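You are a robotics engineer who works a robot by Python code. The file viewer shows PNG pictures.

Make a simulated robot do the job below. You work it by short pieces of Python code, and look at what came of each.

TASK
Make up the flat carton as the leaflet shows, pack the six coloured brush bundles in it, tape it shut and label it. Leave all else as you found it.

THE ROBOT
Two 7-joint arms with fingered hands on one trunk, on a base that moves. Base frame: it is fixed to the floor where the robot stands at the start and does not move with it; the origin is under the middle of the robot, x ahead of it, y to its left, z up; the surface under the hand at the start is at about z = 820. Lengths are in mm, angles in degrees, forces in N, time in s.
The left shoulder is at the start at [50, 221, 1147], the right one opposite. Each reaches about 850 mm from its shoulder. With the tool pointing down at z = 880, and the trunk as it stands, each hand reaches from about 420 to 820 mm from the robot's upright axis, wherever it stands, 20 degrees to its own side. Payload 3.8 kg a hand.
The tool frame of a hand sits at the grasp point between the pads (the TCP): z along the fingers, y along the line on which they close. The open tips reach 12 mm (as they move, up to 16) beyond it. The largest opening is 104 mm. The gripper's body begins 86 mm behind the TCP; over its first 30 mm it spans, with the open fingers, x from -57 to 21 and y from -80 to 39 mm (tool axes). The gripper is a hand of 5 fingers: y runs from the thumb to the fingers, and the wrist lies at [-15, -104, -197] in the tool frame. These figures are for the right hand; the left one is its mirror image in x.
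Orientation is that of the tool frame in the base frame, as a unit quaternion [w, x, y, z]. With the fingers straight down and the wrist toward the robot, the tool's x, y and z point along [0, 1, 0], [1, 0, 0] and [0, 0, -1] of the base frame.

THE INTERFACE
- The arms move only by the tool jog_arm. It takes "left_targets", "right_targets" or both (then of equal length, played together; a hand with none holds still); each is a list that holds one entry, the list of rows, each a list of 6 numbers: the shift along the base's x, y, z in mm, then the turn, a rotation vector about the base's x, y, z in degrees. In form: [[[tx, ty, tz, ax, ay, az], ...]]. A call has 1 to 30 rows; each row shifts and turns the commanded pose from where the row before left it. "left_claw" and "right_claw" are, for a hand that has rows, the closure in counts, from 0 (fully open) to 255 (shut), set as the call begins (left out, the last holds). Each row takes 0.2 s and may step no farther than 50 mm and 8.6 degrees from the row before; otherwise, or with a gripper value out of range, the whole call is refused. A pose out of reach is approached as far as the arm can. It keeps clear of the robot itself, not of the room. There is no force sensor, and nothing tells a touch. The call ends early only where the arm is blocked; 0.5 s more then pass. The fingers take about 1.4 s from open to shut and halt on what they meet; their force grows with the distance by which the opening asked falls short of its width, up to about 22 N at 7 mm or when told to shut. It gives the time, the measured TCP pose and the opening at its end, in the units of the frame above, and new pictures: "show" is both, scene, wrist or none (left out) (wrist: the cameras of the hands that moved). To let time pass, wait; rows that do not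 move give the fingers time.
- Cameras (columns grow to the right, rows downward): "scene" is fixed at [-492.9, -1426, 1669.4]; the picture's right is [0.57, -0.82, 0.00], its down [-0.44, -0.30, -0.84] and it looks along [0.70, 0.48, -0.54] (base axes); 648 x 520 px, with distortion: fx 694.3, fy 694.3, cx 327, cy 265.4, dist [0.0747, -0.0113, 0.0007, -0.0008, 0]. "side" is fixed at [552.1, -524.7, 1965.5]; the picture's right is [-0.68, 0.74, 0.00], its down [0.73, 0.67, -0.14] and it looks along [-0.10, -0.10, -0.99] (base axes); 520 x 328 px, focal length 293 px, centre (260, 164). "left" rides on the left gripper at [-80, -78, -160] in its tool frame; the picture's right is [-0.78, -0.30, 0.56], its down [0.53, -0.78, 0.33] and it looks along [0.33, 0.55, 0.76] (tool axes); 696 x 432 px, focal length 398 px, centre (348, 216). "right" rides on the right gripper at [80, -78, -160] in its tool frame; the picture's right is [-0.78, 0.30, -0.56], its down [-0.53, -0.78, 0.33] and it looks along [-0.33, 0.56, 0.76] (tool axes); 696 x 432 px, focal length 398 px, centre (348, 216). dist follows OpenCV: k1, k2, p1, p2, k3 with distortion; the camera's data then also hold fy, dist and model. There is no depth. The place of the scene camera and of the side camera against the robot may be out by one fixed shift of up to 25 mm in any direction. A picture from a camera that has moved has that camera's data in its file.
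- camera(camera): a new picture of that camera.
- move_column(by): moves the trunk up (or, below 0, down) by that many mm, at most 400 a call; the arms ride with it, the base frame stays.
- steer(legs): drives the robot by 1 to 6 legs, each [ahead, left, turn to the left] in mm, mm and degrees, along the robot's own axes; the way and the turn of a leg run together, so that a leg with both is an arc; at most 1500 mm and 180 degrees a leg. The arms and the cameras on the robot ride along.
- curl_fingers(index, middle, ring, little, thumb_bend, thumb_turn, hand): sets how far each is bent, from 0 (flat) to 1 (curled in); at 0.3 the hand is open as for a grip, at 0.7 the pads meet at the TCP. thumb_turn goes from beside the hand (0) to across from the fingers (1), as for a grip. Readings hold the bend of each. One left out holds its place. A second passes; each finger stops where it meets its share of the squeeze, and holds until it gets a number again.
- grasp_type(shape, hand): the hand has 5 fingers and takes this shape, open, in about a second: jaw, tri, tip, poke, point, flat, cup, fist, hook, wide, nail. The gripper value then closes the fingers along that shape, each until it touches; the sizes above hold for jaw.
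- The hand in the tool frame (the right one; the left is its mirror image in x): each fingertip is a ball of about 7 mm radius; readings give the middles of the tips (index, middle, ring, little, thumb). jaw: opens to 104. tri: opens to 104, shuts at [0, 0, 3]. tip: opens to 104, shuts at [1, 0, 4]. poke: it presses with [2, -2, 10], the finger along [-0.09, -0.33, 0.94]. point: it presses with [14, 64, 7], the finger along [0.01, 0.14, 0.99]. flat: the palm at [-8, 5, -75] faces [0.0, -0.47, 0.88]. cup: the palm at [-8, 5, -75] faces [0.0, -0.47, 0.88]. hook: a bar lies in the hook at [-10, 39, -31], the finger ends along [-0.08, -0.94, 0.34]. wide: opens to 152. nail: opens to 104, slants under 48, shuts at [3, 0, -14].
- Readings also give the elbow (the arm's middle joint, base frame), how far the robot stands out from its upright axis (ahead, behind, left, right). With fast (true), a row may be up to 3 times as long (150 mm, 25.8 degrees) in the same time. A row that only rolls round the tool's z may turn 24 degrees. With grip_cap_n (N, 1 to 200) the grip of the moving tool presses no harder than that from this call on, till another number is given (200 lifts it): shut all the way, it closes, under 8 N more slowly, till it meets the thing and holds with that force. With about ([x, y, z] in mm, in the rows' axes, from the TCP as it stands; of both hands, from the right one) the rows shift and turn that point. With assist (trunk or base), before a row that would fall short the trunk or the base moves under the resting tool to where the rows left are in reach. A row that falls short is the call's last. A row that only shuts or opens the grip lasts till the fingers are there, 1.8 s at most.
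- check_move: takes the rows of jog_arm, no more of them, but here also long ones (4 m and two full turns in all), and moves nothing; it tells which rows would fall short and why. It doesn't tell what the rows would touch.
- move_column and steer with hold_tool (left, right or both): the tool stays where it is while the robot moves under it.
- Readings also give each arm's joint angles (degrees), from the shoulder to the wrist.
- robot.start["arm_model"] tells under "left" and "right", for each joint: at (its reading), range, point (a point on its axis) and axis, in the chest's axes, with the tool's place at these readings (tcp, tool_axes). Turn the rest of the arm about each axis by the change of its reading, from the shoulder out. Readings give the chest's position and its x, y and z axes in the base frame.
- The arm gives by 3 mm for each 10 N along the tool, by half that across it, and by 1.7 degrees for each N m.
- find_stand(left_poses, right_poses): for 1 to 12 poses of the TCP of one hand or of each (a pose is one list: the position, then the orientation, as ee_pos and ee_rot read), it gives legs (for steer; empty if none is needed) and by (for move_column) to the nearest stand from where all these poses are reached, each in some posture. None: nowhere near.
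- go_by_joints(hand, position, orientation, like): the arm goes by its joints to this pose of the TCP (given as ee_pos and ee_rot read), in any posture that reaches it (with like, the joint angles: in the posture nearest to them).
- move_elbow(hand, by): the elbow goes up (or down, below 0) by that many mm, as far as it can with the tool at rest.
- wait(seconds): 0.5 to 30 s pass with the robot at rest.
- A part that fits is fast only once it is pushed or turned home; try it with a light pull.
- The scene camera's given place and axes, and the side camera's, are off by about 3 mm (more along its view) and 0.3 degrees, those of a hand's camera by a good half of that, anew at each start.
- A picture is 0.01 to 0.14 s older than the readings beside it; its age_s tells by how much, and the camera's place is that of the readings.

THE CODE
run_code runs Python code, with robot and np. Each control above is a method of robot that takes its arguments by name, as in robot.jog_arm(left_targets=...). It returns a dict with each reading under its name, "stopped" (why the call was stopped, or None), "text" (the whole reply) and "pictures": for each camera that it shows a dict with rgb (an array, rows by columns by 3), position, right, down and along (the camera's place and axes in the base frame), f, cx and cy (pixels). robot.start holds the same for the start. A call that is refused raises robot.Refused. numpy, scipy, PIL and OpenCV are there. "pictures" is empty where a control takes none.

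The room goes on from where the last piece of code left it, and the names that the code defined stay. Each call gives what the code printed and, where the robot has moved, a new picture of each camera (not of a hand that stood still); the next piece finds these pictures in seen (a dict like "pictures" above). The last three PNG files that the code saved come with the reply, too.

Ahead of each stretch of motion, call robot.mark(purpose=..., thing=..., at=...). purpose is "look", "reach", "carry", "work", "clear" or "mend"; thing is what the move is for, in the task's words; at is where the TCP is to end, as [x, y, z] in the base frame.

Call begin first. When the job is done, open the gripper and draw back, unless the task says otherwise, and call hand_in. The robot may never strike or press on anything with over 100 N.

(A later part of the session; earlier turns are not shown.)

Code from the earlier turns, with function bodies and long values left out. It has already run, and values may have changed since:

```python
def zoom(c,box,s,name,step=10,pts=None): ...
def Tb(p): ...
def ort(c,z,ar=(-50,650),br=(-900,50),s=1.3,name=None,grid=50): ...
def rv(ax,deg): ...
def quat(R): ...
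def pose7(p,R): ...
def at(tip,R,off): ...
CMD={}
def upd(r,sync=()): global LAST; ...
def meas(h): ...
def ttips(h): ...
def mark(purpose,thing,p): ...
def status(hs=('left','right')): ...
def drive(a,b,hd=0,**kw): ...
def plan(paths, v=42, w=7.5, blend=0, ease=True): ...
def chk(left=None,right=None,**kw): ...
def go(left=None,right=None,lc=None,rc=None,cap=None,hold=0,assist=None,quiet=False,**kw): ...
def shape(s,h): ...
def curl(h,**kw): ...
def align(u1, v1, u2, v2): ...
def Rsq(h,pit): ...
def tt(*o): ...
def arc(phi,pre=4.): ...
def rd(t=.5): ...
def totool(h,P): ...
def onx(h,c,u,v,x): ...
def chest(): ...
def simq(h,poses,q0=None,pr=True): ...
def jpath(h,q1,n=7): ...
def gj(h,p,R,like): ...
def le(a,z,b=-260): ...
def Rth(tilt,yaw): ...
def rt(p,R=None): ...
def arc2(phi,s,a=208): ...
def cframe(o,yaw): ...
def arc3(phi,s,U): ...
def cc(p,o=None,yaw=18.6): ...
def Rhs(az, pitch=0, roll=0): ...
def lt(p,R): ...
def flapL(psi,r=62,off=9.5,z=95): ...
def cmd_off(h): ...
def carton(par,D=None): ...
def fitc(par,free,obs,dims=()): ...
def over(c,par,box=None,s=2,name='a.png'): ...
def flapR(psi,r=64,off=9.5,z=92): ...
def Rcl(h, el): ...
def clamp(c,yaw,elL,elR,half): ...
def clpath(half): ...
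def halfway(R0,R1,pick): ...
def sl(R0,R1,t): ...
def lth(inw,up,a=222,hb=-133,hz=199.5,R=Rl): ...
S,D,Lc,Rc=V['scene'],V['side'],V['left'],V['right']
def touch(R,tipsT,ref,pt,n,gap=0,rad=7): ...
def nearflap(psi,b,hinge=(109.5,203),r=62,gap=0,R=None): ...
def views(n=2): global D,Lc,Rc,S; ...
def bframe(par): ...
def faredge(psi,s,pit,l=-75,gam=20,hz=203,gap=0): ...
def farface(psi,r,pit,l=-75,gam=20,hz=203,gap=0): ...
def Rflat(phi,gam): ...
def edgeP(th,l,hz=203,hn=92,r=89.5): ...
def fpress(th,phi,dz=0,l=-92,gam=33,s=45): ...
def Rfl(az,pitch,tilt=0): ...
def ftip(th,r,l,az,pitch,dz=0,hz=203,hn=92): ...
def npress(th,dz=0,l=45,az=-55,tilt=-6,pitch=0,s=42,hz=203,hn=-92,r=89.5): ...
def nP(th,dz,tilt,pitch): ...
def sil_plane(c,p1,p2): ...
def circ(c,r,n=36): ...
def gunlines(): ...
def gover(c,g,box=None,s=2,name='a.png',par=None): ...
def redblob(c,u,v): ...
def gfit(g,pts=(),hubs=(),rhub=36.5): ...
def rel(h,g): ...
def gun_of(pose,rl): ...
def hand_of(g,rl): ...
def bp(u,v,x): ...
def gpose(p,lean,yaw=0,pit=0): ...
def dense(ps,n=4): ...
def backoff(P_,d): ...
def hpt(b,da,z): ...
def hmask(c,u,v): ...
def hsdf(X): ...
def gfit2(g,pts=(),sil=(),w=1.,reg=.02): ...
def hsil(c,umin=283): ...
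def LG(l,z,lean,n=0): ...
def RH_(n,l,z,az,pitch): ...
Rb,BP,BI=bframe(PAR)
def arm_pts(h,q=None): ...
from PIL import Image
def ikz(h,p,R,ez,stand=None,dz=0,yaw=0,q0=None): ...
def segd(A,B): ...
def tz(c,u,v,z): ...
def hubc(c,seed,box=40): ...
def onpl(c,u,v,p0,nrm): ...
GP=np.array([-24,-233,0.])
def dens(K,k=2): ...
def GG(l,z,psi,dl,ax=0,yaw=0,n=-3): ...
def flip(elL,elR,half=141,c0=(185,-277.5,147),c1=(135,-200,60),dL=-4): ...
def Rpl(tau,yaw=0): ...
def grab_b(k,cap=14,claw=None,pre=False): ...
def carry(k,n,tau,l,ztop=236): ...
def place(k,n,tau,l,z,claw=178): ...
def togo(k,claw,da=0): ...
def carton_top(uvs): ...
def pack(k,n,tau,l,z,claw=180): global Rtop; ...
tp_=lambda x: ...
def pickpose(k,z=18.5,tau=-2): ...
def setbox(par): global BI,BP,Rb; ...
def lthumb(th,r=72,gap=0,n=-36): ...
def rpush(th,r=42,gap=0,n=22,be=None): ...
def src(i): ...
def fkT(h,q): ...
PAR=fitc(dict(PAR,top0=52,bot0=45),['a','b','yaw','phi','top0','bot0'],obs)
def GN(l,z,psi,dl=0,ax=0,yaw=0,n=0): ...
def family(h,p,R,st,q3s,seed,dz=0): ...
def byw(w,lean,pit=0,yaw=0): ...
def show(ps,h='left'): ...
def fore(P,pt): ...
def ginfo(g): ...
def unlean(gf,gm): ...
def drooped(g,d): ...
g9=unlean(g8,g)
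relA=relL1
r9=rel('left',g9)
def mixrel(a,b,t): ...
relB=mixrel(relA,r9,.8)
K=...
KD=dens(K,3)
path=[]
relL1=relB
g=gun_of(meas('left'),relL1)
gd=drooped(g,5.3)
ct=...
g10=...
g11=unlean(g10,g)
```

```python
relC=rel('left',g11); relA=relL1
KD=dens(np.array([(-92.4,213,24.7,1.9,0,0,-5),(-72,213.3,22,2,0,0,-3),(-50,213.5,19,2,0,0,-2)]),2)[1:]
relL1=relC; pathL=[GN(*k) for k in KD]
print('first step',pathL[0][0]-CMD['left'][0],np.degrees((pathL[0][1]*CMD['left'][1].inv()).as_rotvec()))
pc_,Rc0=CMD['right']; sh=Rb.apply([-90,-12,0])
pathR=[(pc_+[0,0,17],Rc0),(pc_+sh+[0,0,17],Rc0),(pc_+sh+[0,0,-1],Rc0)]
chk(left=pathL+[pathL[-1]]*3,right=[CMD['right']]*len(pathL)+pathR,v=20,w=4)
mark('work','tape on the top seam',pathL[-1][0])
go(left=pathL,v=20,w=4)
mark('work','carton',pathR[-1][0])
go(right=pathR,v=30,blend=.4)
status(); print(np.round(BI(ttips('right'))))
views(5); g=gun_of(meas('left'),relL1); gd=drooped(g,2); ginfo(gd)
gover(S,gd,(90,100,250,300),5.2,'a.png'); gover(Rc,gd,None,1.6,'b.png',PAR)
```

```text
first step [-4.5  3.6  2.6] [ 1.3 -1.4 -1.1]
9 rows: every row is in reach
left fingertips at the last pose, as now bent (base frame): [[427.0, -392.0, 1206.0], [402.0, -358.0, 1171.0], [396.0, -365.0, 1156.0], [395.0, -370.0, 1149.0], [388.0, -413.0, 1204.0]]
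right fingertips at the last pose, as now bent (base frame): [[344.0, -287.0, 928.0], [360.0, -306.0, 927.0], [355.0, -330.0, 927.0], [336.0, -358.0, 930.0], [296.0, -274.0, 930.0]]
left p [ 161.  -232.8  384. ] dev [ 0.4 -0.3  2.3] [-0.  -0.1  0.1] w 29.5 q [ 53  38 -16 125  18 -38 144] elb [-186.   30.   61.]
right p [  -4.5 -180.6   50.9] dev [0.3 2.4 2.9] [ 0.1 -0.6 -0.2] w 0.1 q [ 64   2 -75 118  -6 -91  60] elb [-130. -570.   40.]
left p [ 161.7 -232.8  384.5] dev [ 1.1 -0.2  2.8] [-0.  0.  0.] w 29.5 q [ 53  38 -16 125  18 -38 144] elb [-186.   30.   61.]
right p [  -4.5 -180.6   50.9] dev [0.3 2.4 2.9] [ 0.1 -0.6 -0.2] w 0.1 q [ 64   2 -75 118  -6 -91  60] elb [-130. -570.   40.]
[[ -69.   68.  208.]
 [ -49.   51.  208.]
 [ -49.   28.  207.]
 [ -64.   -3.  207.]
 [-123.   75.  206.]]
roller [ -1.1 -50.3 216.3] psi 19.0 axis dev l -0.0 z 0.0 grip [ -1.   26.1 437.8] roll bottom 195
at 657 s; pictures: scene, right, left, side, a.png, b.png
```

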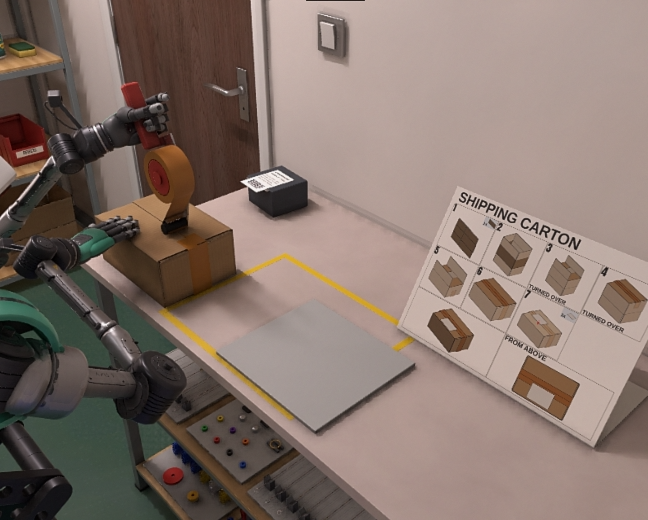

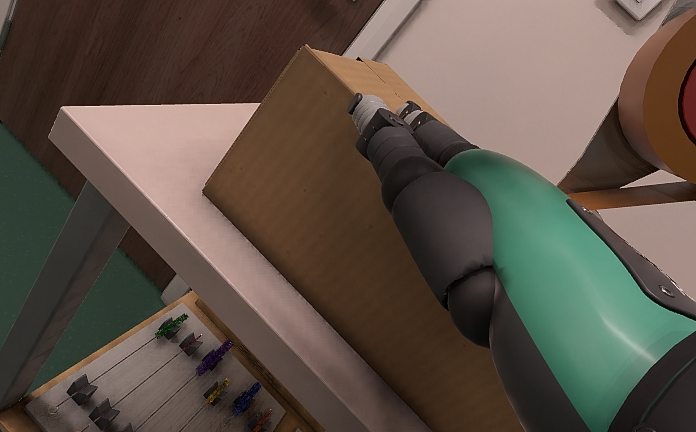

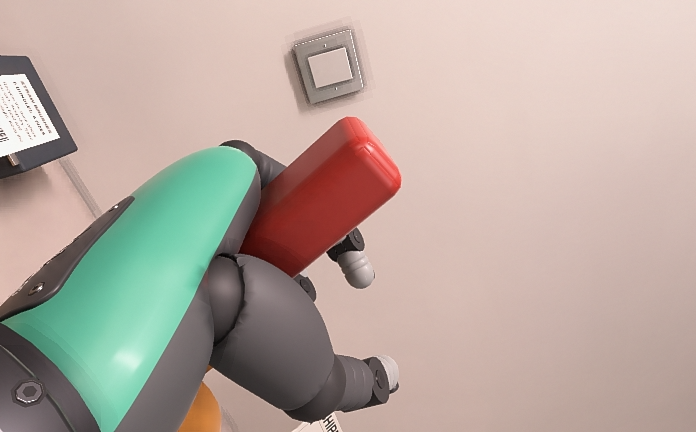

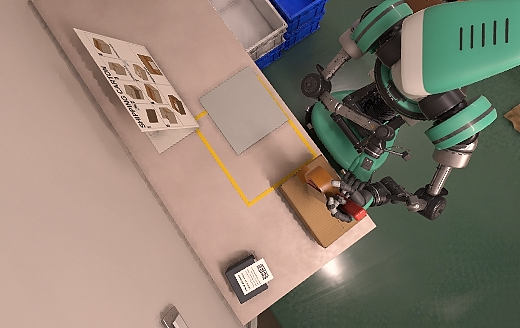

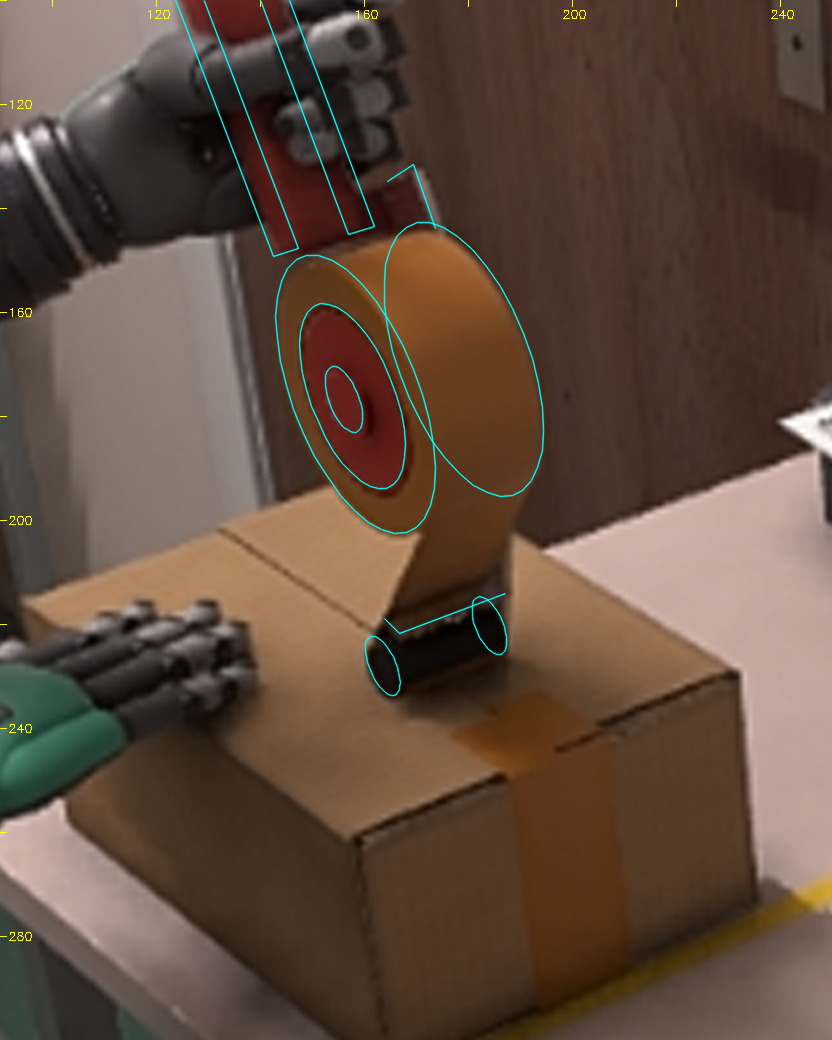

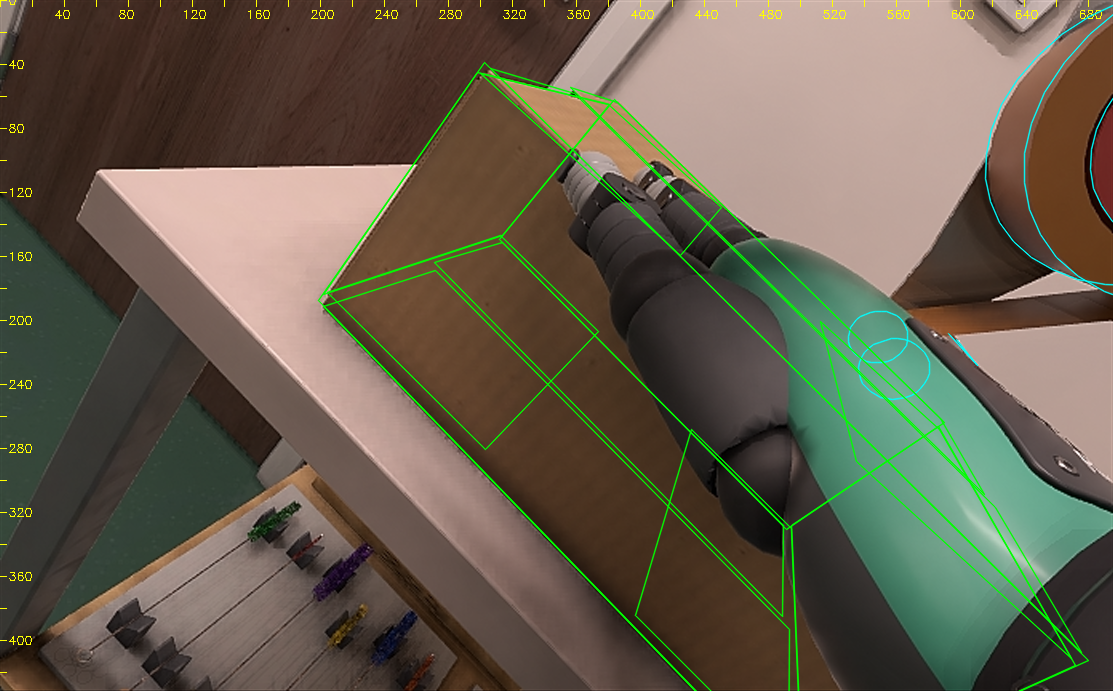

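```python
views(10)
im=zoom(S,(150,200,220,260),15,None).astype(float); Image.fromarray(np.clip((im-10)*1.7,0,255).astype(np.uint8)).save('a.png')
zoom(D,(280,145,345,210),15,'b.png')
zoom(Rc,(500,60,696,300),4.5,'c.png')
print(LAST['text'])
```

```text
time_s: 657.2
left_ee_pos: [424.4, -399.4, 1204.5]
left_ee_rot: [0.664, 0.294, 0.443, -0.526]
left_gripper_width: 29.5
left_shape: fingers
left_bend: [0.73, 0.99, 0.97, 0.94, 0.53, 1.0]
left_fingertips: [[-6.0, 3.6, -3.8], [8.4, -8.9, -56.1], [24.2, -14.1, -57.9], [33.7, -15.9, -57.2], [2.4, -38.8, 1.3]]
left_joint angles: [53.1, 38.3, -16.0, 124.8, 17.8, -38.4, 143.8]
left_elbow: [140.4, -68.7, 881.2]
right_ee_pos: [273.1, -313.0, 870.9]
right_ee_rot: [0.148, 0.609, 0.757, 0.184]
right_gripper_width: 0.1
right_shape: flat
right_bend: [0.0, 0.0, 0.0, 0.0, 0.7, 0.0]
right_fingertips: [[11.0, 98.6, -28.1], [-11.9, 108.6, -22.7], [-33.6, 99.6, -26.4], [-55.0, 76.4, -37.8], [39.9, 57.0, -47.1]]
right_joint angles: [64.1, 1.8, -75.0, 117.9, -5.5, -91.2, 59.8]
right_elbow: [67.9, -666.3, 860.3]
right joints allow a turn about the tool's z of: [40.0, -150.0]
trunk travel left (down, up): [-138.0, 318.0]
robot x, y, heading: [-188.2, -401.1, -12.7]
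stands out: [624.0, 389.0, 473.0, 345.0]
chest position: [-145.9, -411.3, 1058.7]
chest axes: [[0.9423, -0.21, -0.2608], [0.2176, 0.976, 0.0003], [0.2545, -0.057, 0.9654]]
at 657 s; pictures: a.png, b.png, c.png
```

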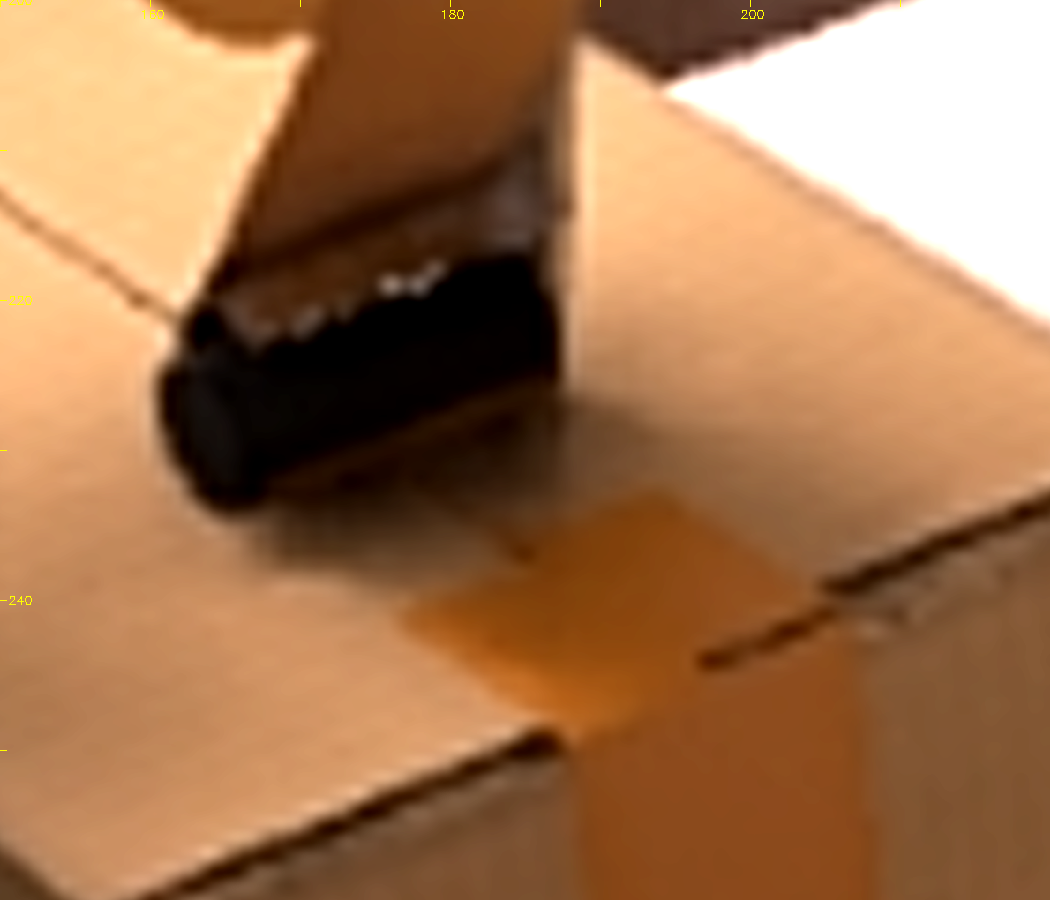

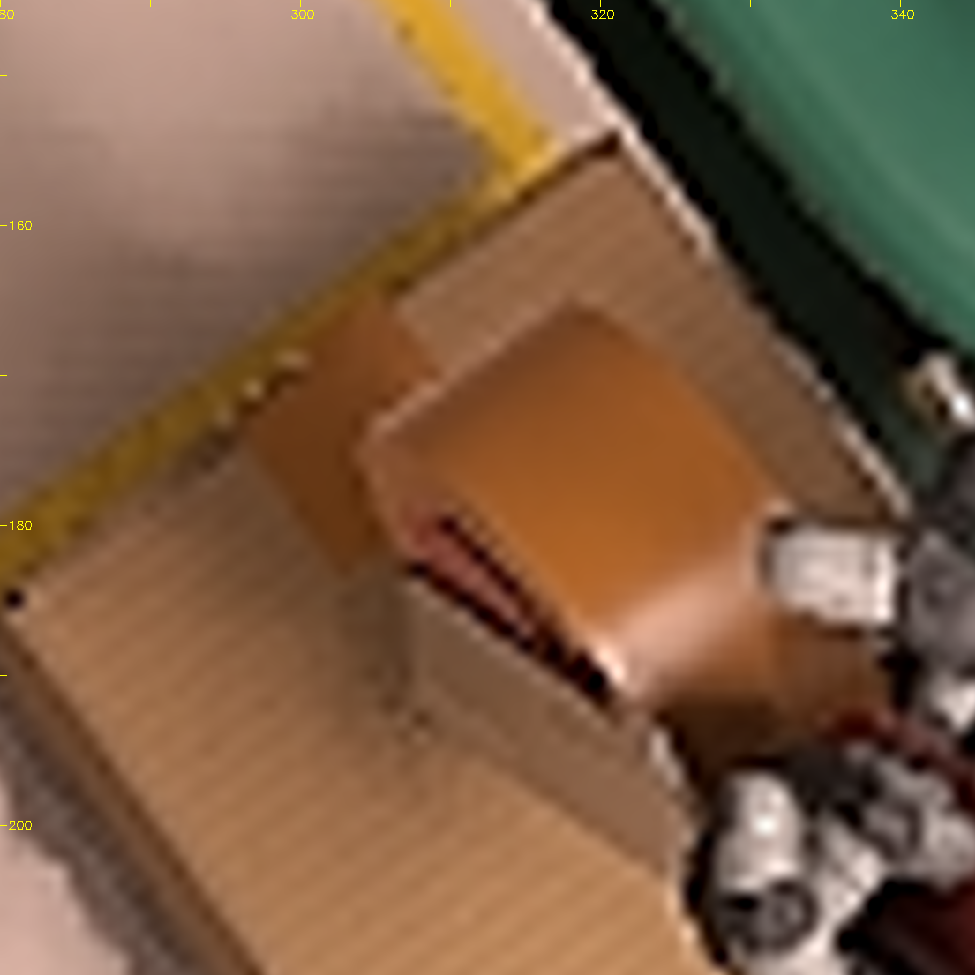

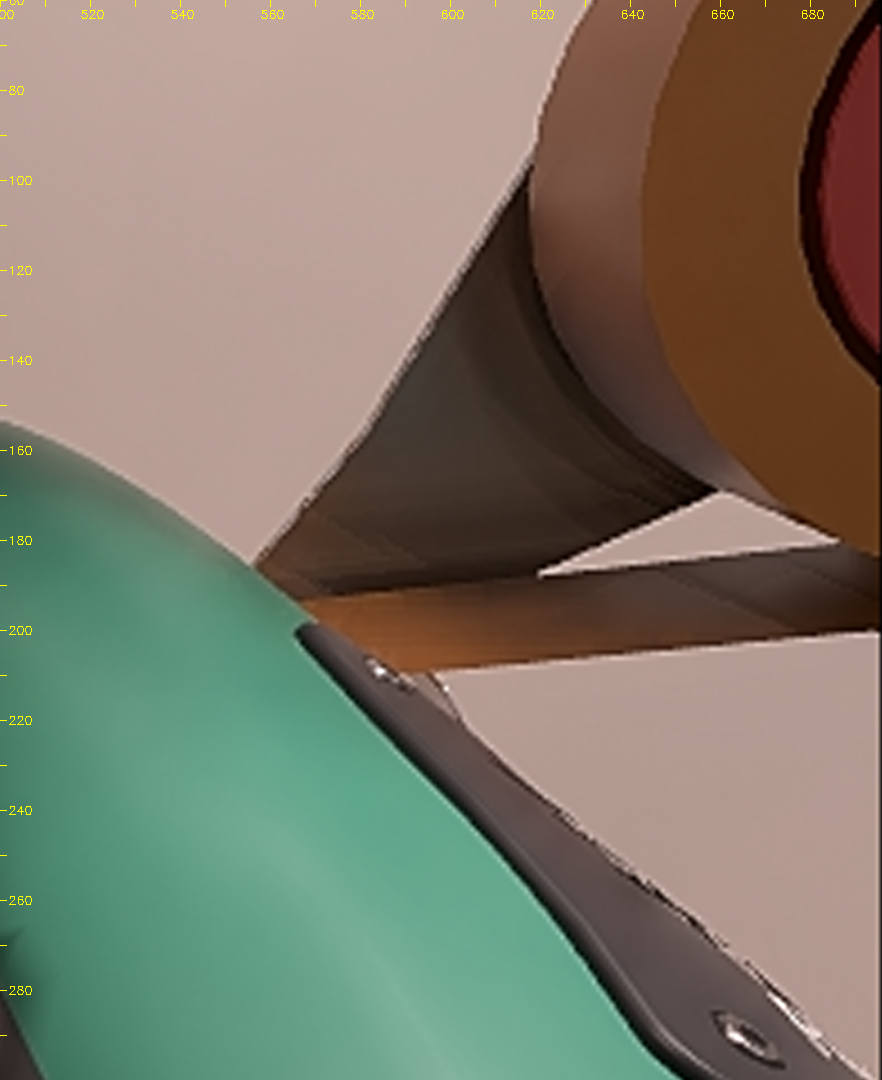

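```python
P=(CMD['left'][0]+[0,0,12],CMD['left'][1])
mark('mend','tape on the top seam',P[0])
go(left=[P],v=8)
views(8)
im=zoom(S,(150,195,220,260),15,None).astype(float); Image.fromarray(np.clip((im-10)*1.7,0,255).astype(np.uint8)).save('a.png')
g=gun_of(meas('left'),relL1); gd=drooped(g,2); ginfo(gd); gover(S,gd,(120,110,240,260),6,'b.png')
```

```text
left p [ 163.4 -232.7  394.4] dev [ 2.8 -0.1  0.7] [-0.  -0.1  0.1] w 29.5 q [ 55  39 -17 124  19 -39 144] elb [-182.   31.   72.]
roller [  1.4 -50.3 226.1] psi 19.0 axis dev l -0.1 z -0.1 grip [  0.8  26.1 447.6] roll bottom 204
at 658 s; pictures: scene, right, left, side, a.png, b.png
```

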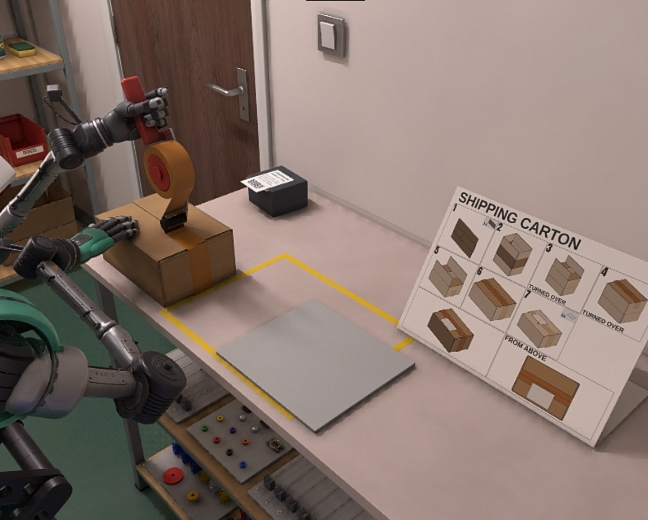

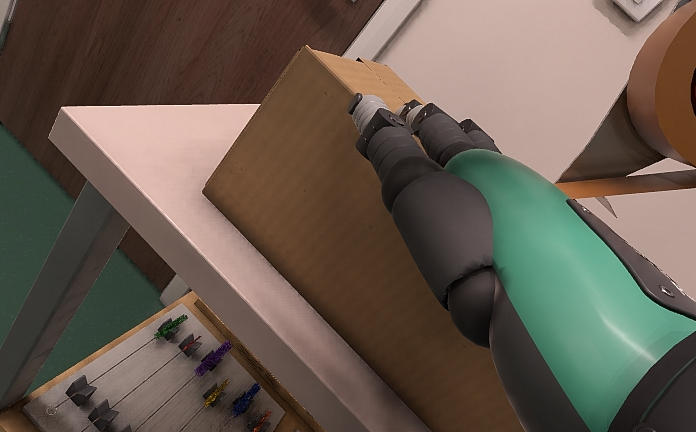

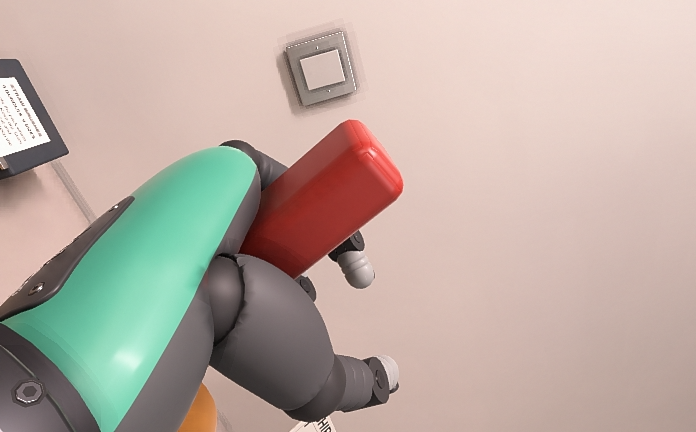

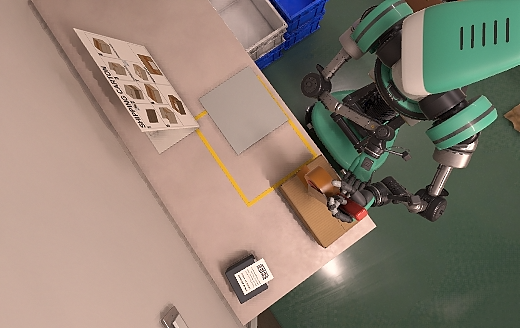

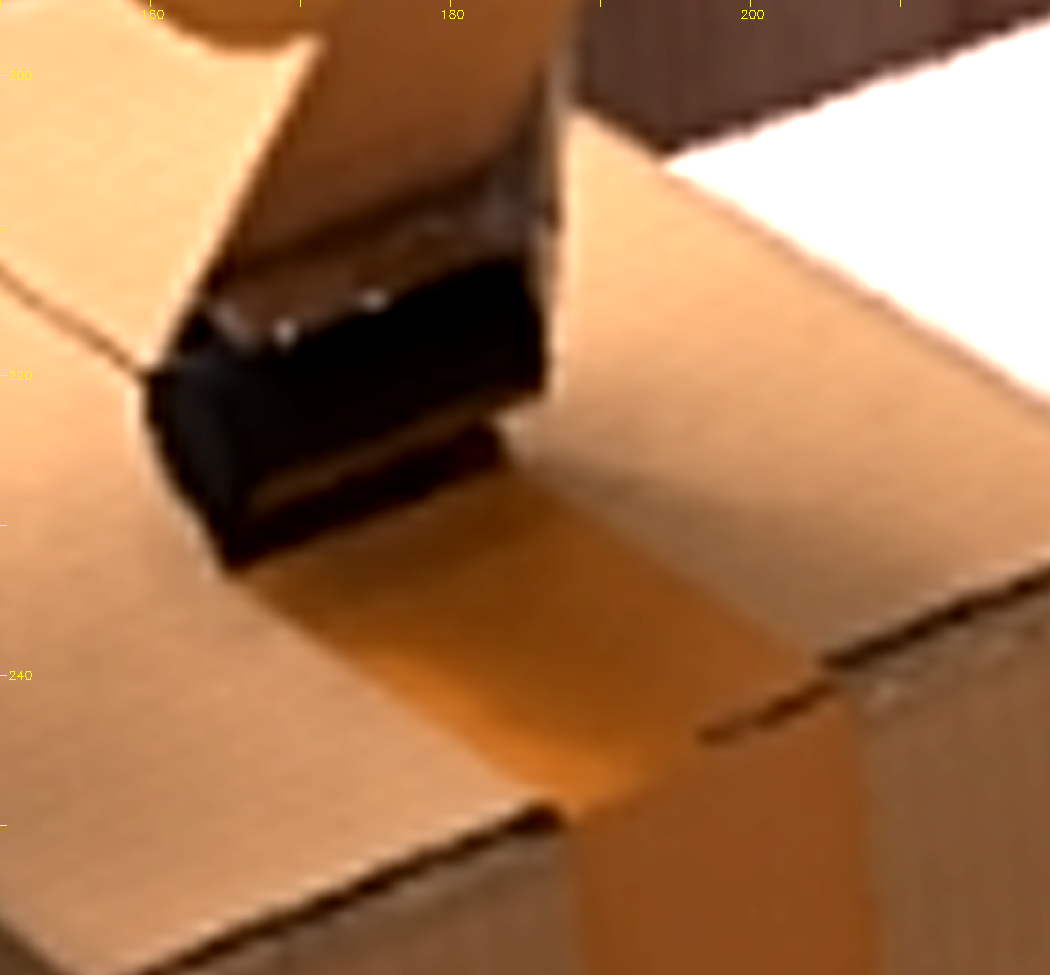

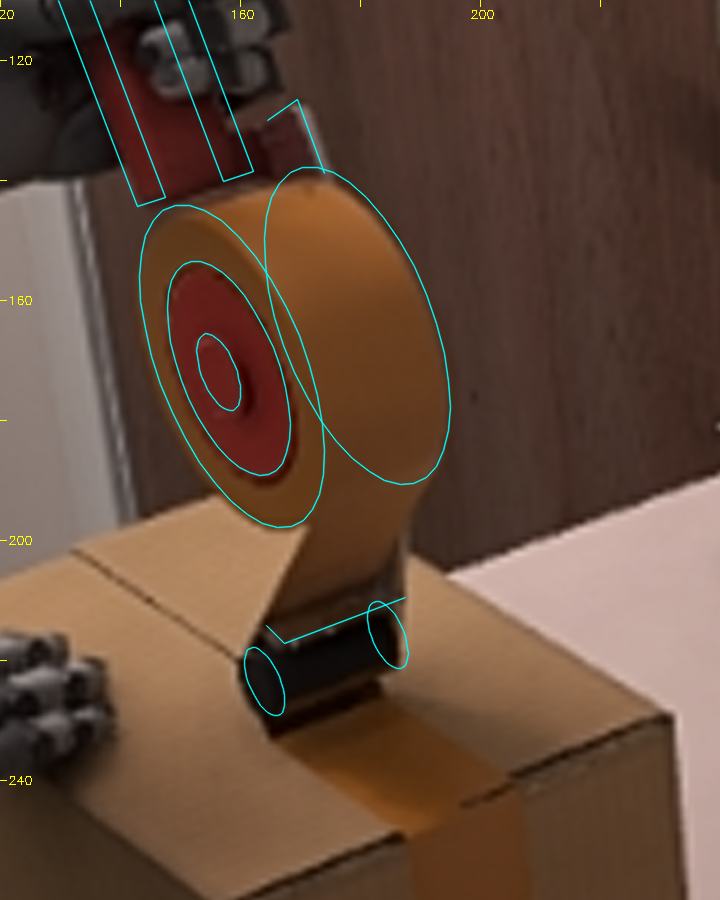

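```python
KD=dens(np.array([(-50,213.3,19,2,0,0,-3.5),(0,213.3,24,2.3,0,0,-3),(100,213.5,27,2.5,0,0,-3)]),2)
path=[GN(*k) for k in KD]
pR=(CMD['right'][0]+[0,0,-3],CMD['right'][1])
chk(left=path,right=[pR]*len(path),v=22,w=4)
mark('work','tape on the top seam',path[-1][0])
go(left=path[:1],right=[pR],v=8,quiet=True)
go(left=path[1:],v=22,w=4); status(['right'])
views(6); g=gun_of(meas('left'),relL1); gd=drooped(g,2.5); ginfo(gd)
gover(S,gd,(70,70,250,300),4.6,'a.png'); gover(Rc,gd,(200,0,696,300),2.2,'b.png',PAR); Image.fromarray(ort(D,117,(20,240),(-360,-40),3.2,None,grid=20)).save('c.png')
```

```text
10 rows: every row is in reach
left fingertips at the last pose, as now bent (base frame): [[466.0, -211.0, 1199.0], [440.0, -181.0, 1160.0], [434.0, -190.0, 1147.0], [432.0, -197.0, 1140.0], [427.0, -232.0, 1201.0]]
right fingertips at the last pose, as now bent (base frame): [[344.0, -287.0, 926.0], [359.0, -306.0, 925.0], [355.0, -331.0, 926.0], [335.0, -358.0, 926.0], [294.0, -270.0, 926.0]]
left p [158.9 -47.3 378.5] dev [-0.7  0.3  3.1] [-0.4 -0.3  0. ] w 25.6 q [ 27  66   8 115  46  -9 145] elb [-298.  126.  121.]
right p [  -6.4 -182.    51.9] dev [-1.6  1.   6.9] [ 0.7 -1.8  0. ] w 0.1 q [ 64   2 -76 118  -7 -90  60] elb [-129. -571.   43.]
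roller [ -2.4  98.6 216.8] psi 27.4 axis dev l -0.0 z -0.3 grip [ -3.5 206.4 424.8] roll bottom 195
at 662 s; pictures: scene, right, left, side, a.png, b.png, c.png
```

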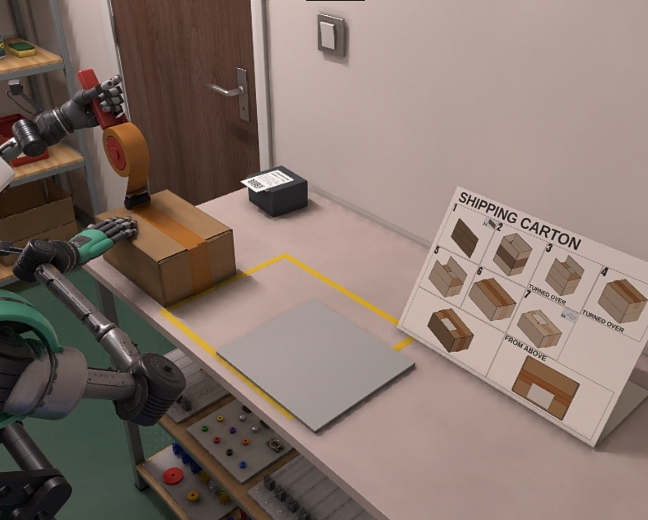

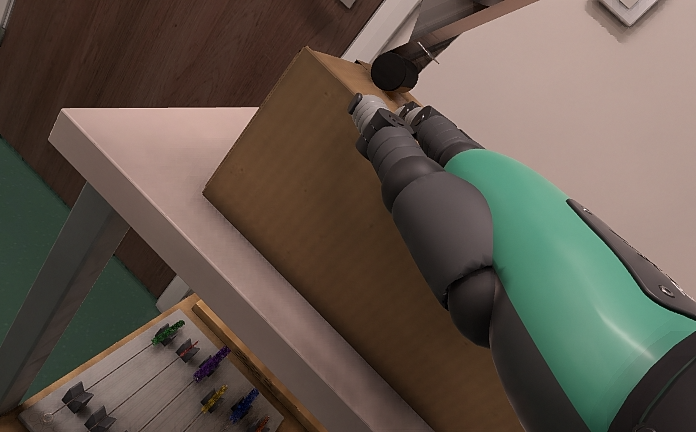

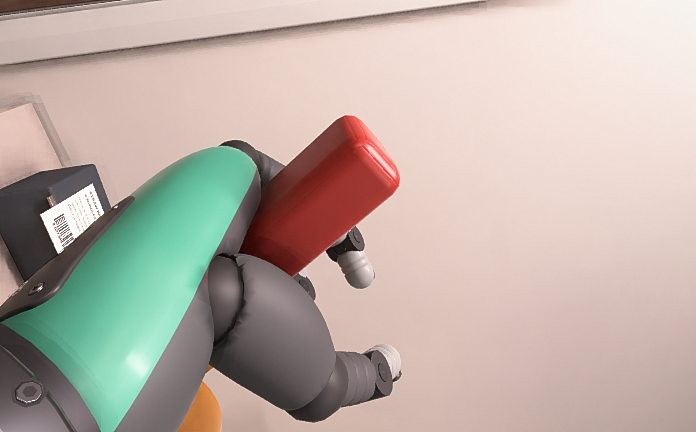

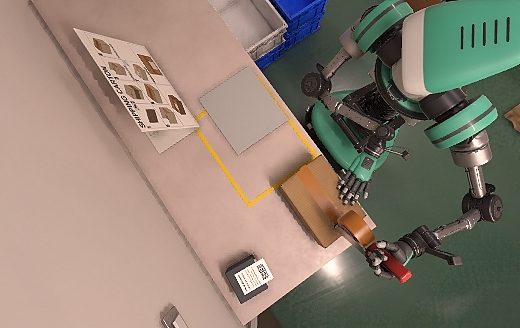

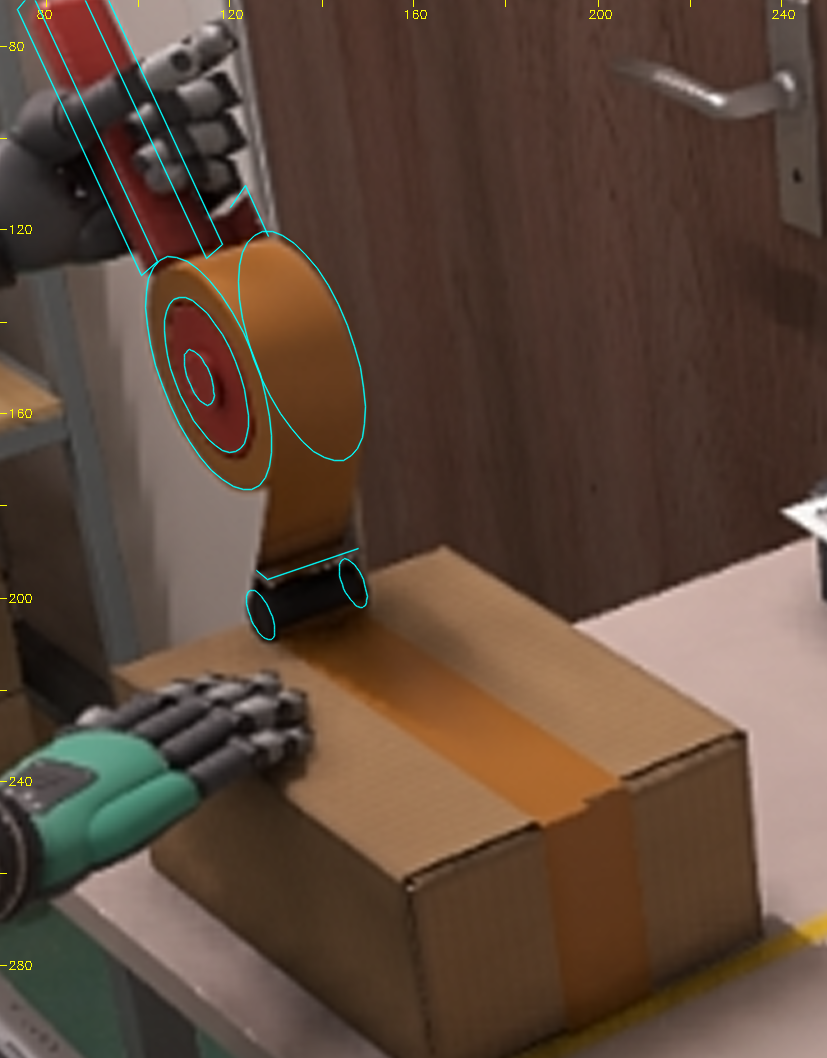

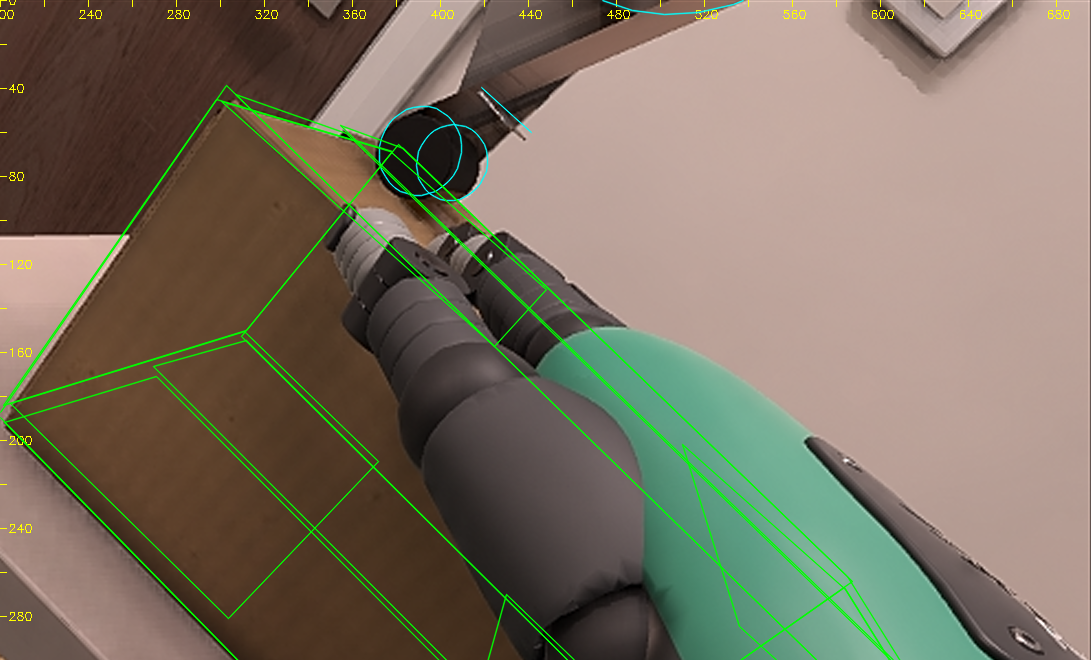

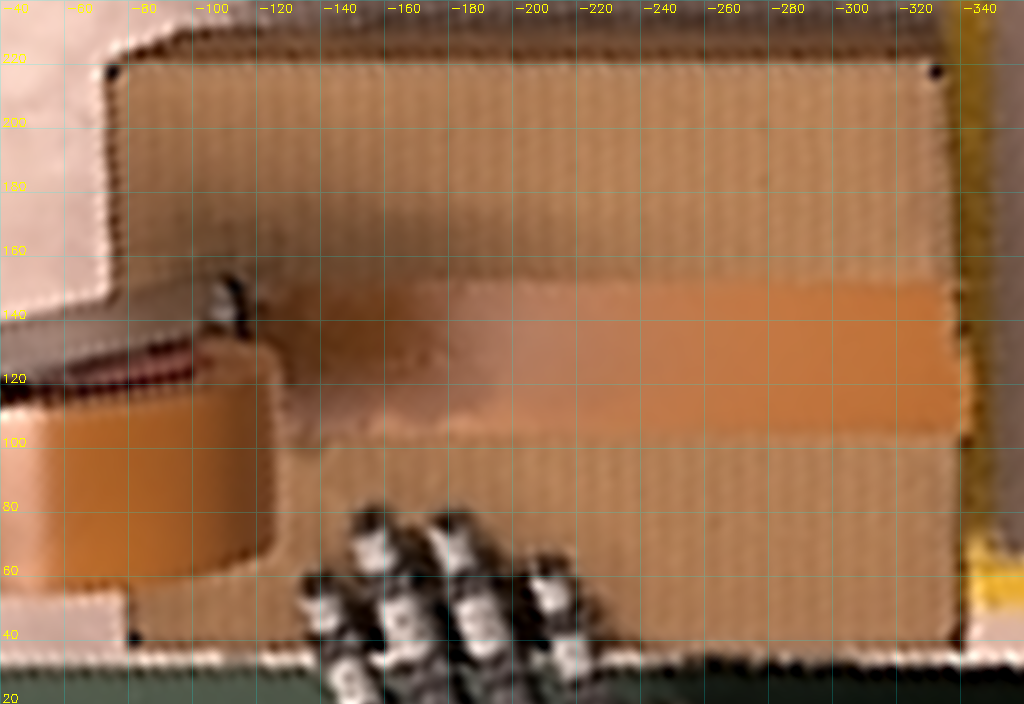

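```python
K3=np.array([(100,213.5,27,2.5,0,0,-3),(124,216,45,2.5,2.5,0,-2.5),(135.3,215.3,70,1.7,2.8,.7,-2),(140.5,211.3,94,1.2,3,1.4,-2),(143.2,205.5,106,.7,3.2,2,-2),(143.3,195,106,0,3.5,2,-2),(143.3,168,101,-1,3.5,2,-2),(143.3,142,95,-1.5,3.5,2,-2)])
path=[GN(*x) for x in dens(K3,3)][1:]
show(path[2::3])
chk(left=path,v=24,w=5)
```

```text
roller [126. -77. 120.] roll [126. -35. 232.] hand [160.  49. 346.] wr [-19.  98. 221.] cam [  7. 161. 301.]
roller [126. -72. 121.] roll [125.  15. 204.] hand [158. 140. 269.] wr [-21. 128. 136.] cam [  4. 220. 180.]
roller [126. -70. 120.] roll [123.  43. 159.] hand [154. 185. 167.] wr [-23. 116.  49.] cam [  1. 219.  52.]
roller [126. -68. 117.] roll [122.  51. 131.] hand [152. 192. 108.] wr [-24.  97.   7.] cam [ -2. 198. -13.]
roller [126. -67. 109.] roll [122.  52. 121.] hand [152. 192.  97.] wr [-24.  96.  -3.] cam [ -2. 197. -24.]
roller [126. -66.  86.] roll [122.  52. 106.] hand [152. 193.  92.] wr [-24. 104. -14.] cam [ -2. 206. -28.]
roller [126. -67.  61.] roll [122.  49.  93.] hand [152. 191.  92.] wr [-24. 113. -21.] cam [ -2. 215. -25.]
21 rows: every row is in reach
left fingertips at the last pose, as now bent (base frame): [[508.0, 20.0, 907.0], [471.0, -3.0, 872.0], [464.0, -18.0, 877.0], [463.0, -27.0, 882.0], [477.0, 22.0, 932.0]]
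at 662 s; pictures: scene, side
```

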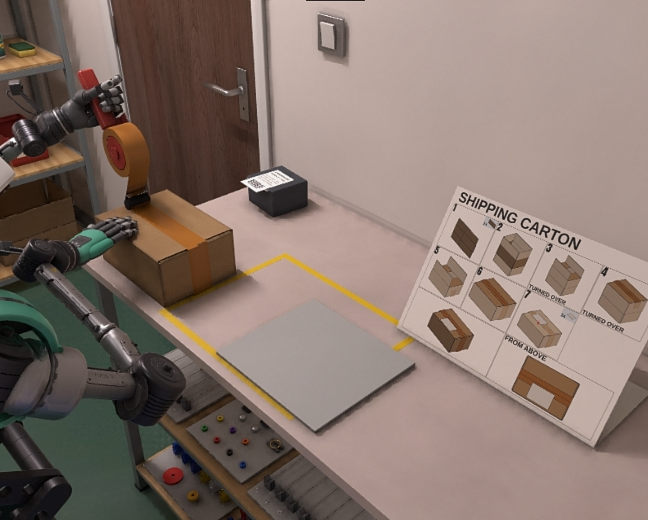

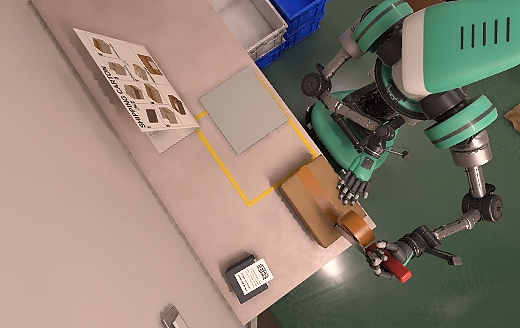

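```python
mark('work','tape on the top seam',path[-1][0])
go(left=path,v=24,w=5); status(['right'])
views(6); g=gun_of(meas('left'),relL1); gd=drooped(g,-1.5); ginfo(gd)
gover(S,gd,(30,130,230,310),5,'a.png'); gover(Rc,gd,(50,0,450,260),2.6,'b.png',PAR); gover(D,gd,(300,190,420,320),8,'c.png')
```

```text
left p [153.6 194.8  93.6] dev [2.  3.9 1.6] [ 0.   0.1 -0.3] w 29.9 q [  9  45   6  88  67  29 172] elb [-345.   65.   23.]
right p [  -5.8 -181.7   52.4] dev [-1.   1.3  7.4] [ 1.  -2.1 -0.5] w 96.2 q [ 64   2 -76 118  -8 -90  61] elb [-129. -571.   43.]
roller [ -1.2 143.8 143.8] psi 95.0 axis dev l -1.7 z 0.1 grip [ -8.3 377.1 123.4] roll bottom 37
at 667 s; pictures: scene, right, left, side, a.png, b.png, c.png
```

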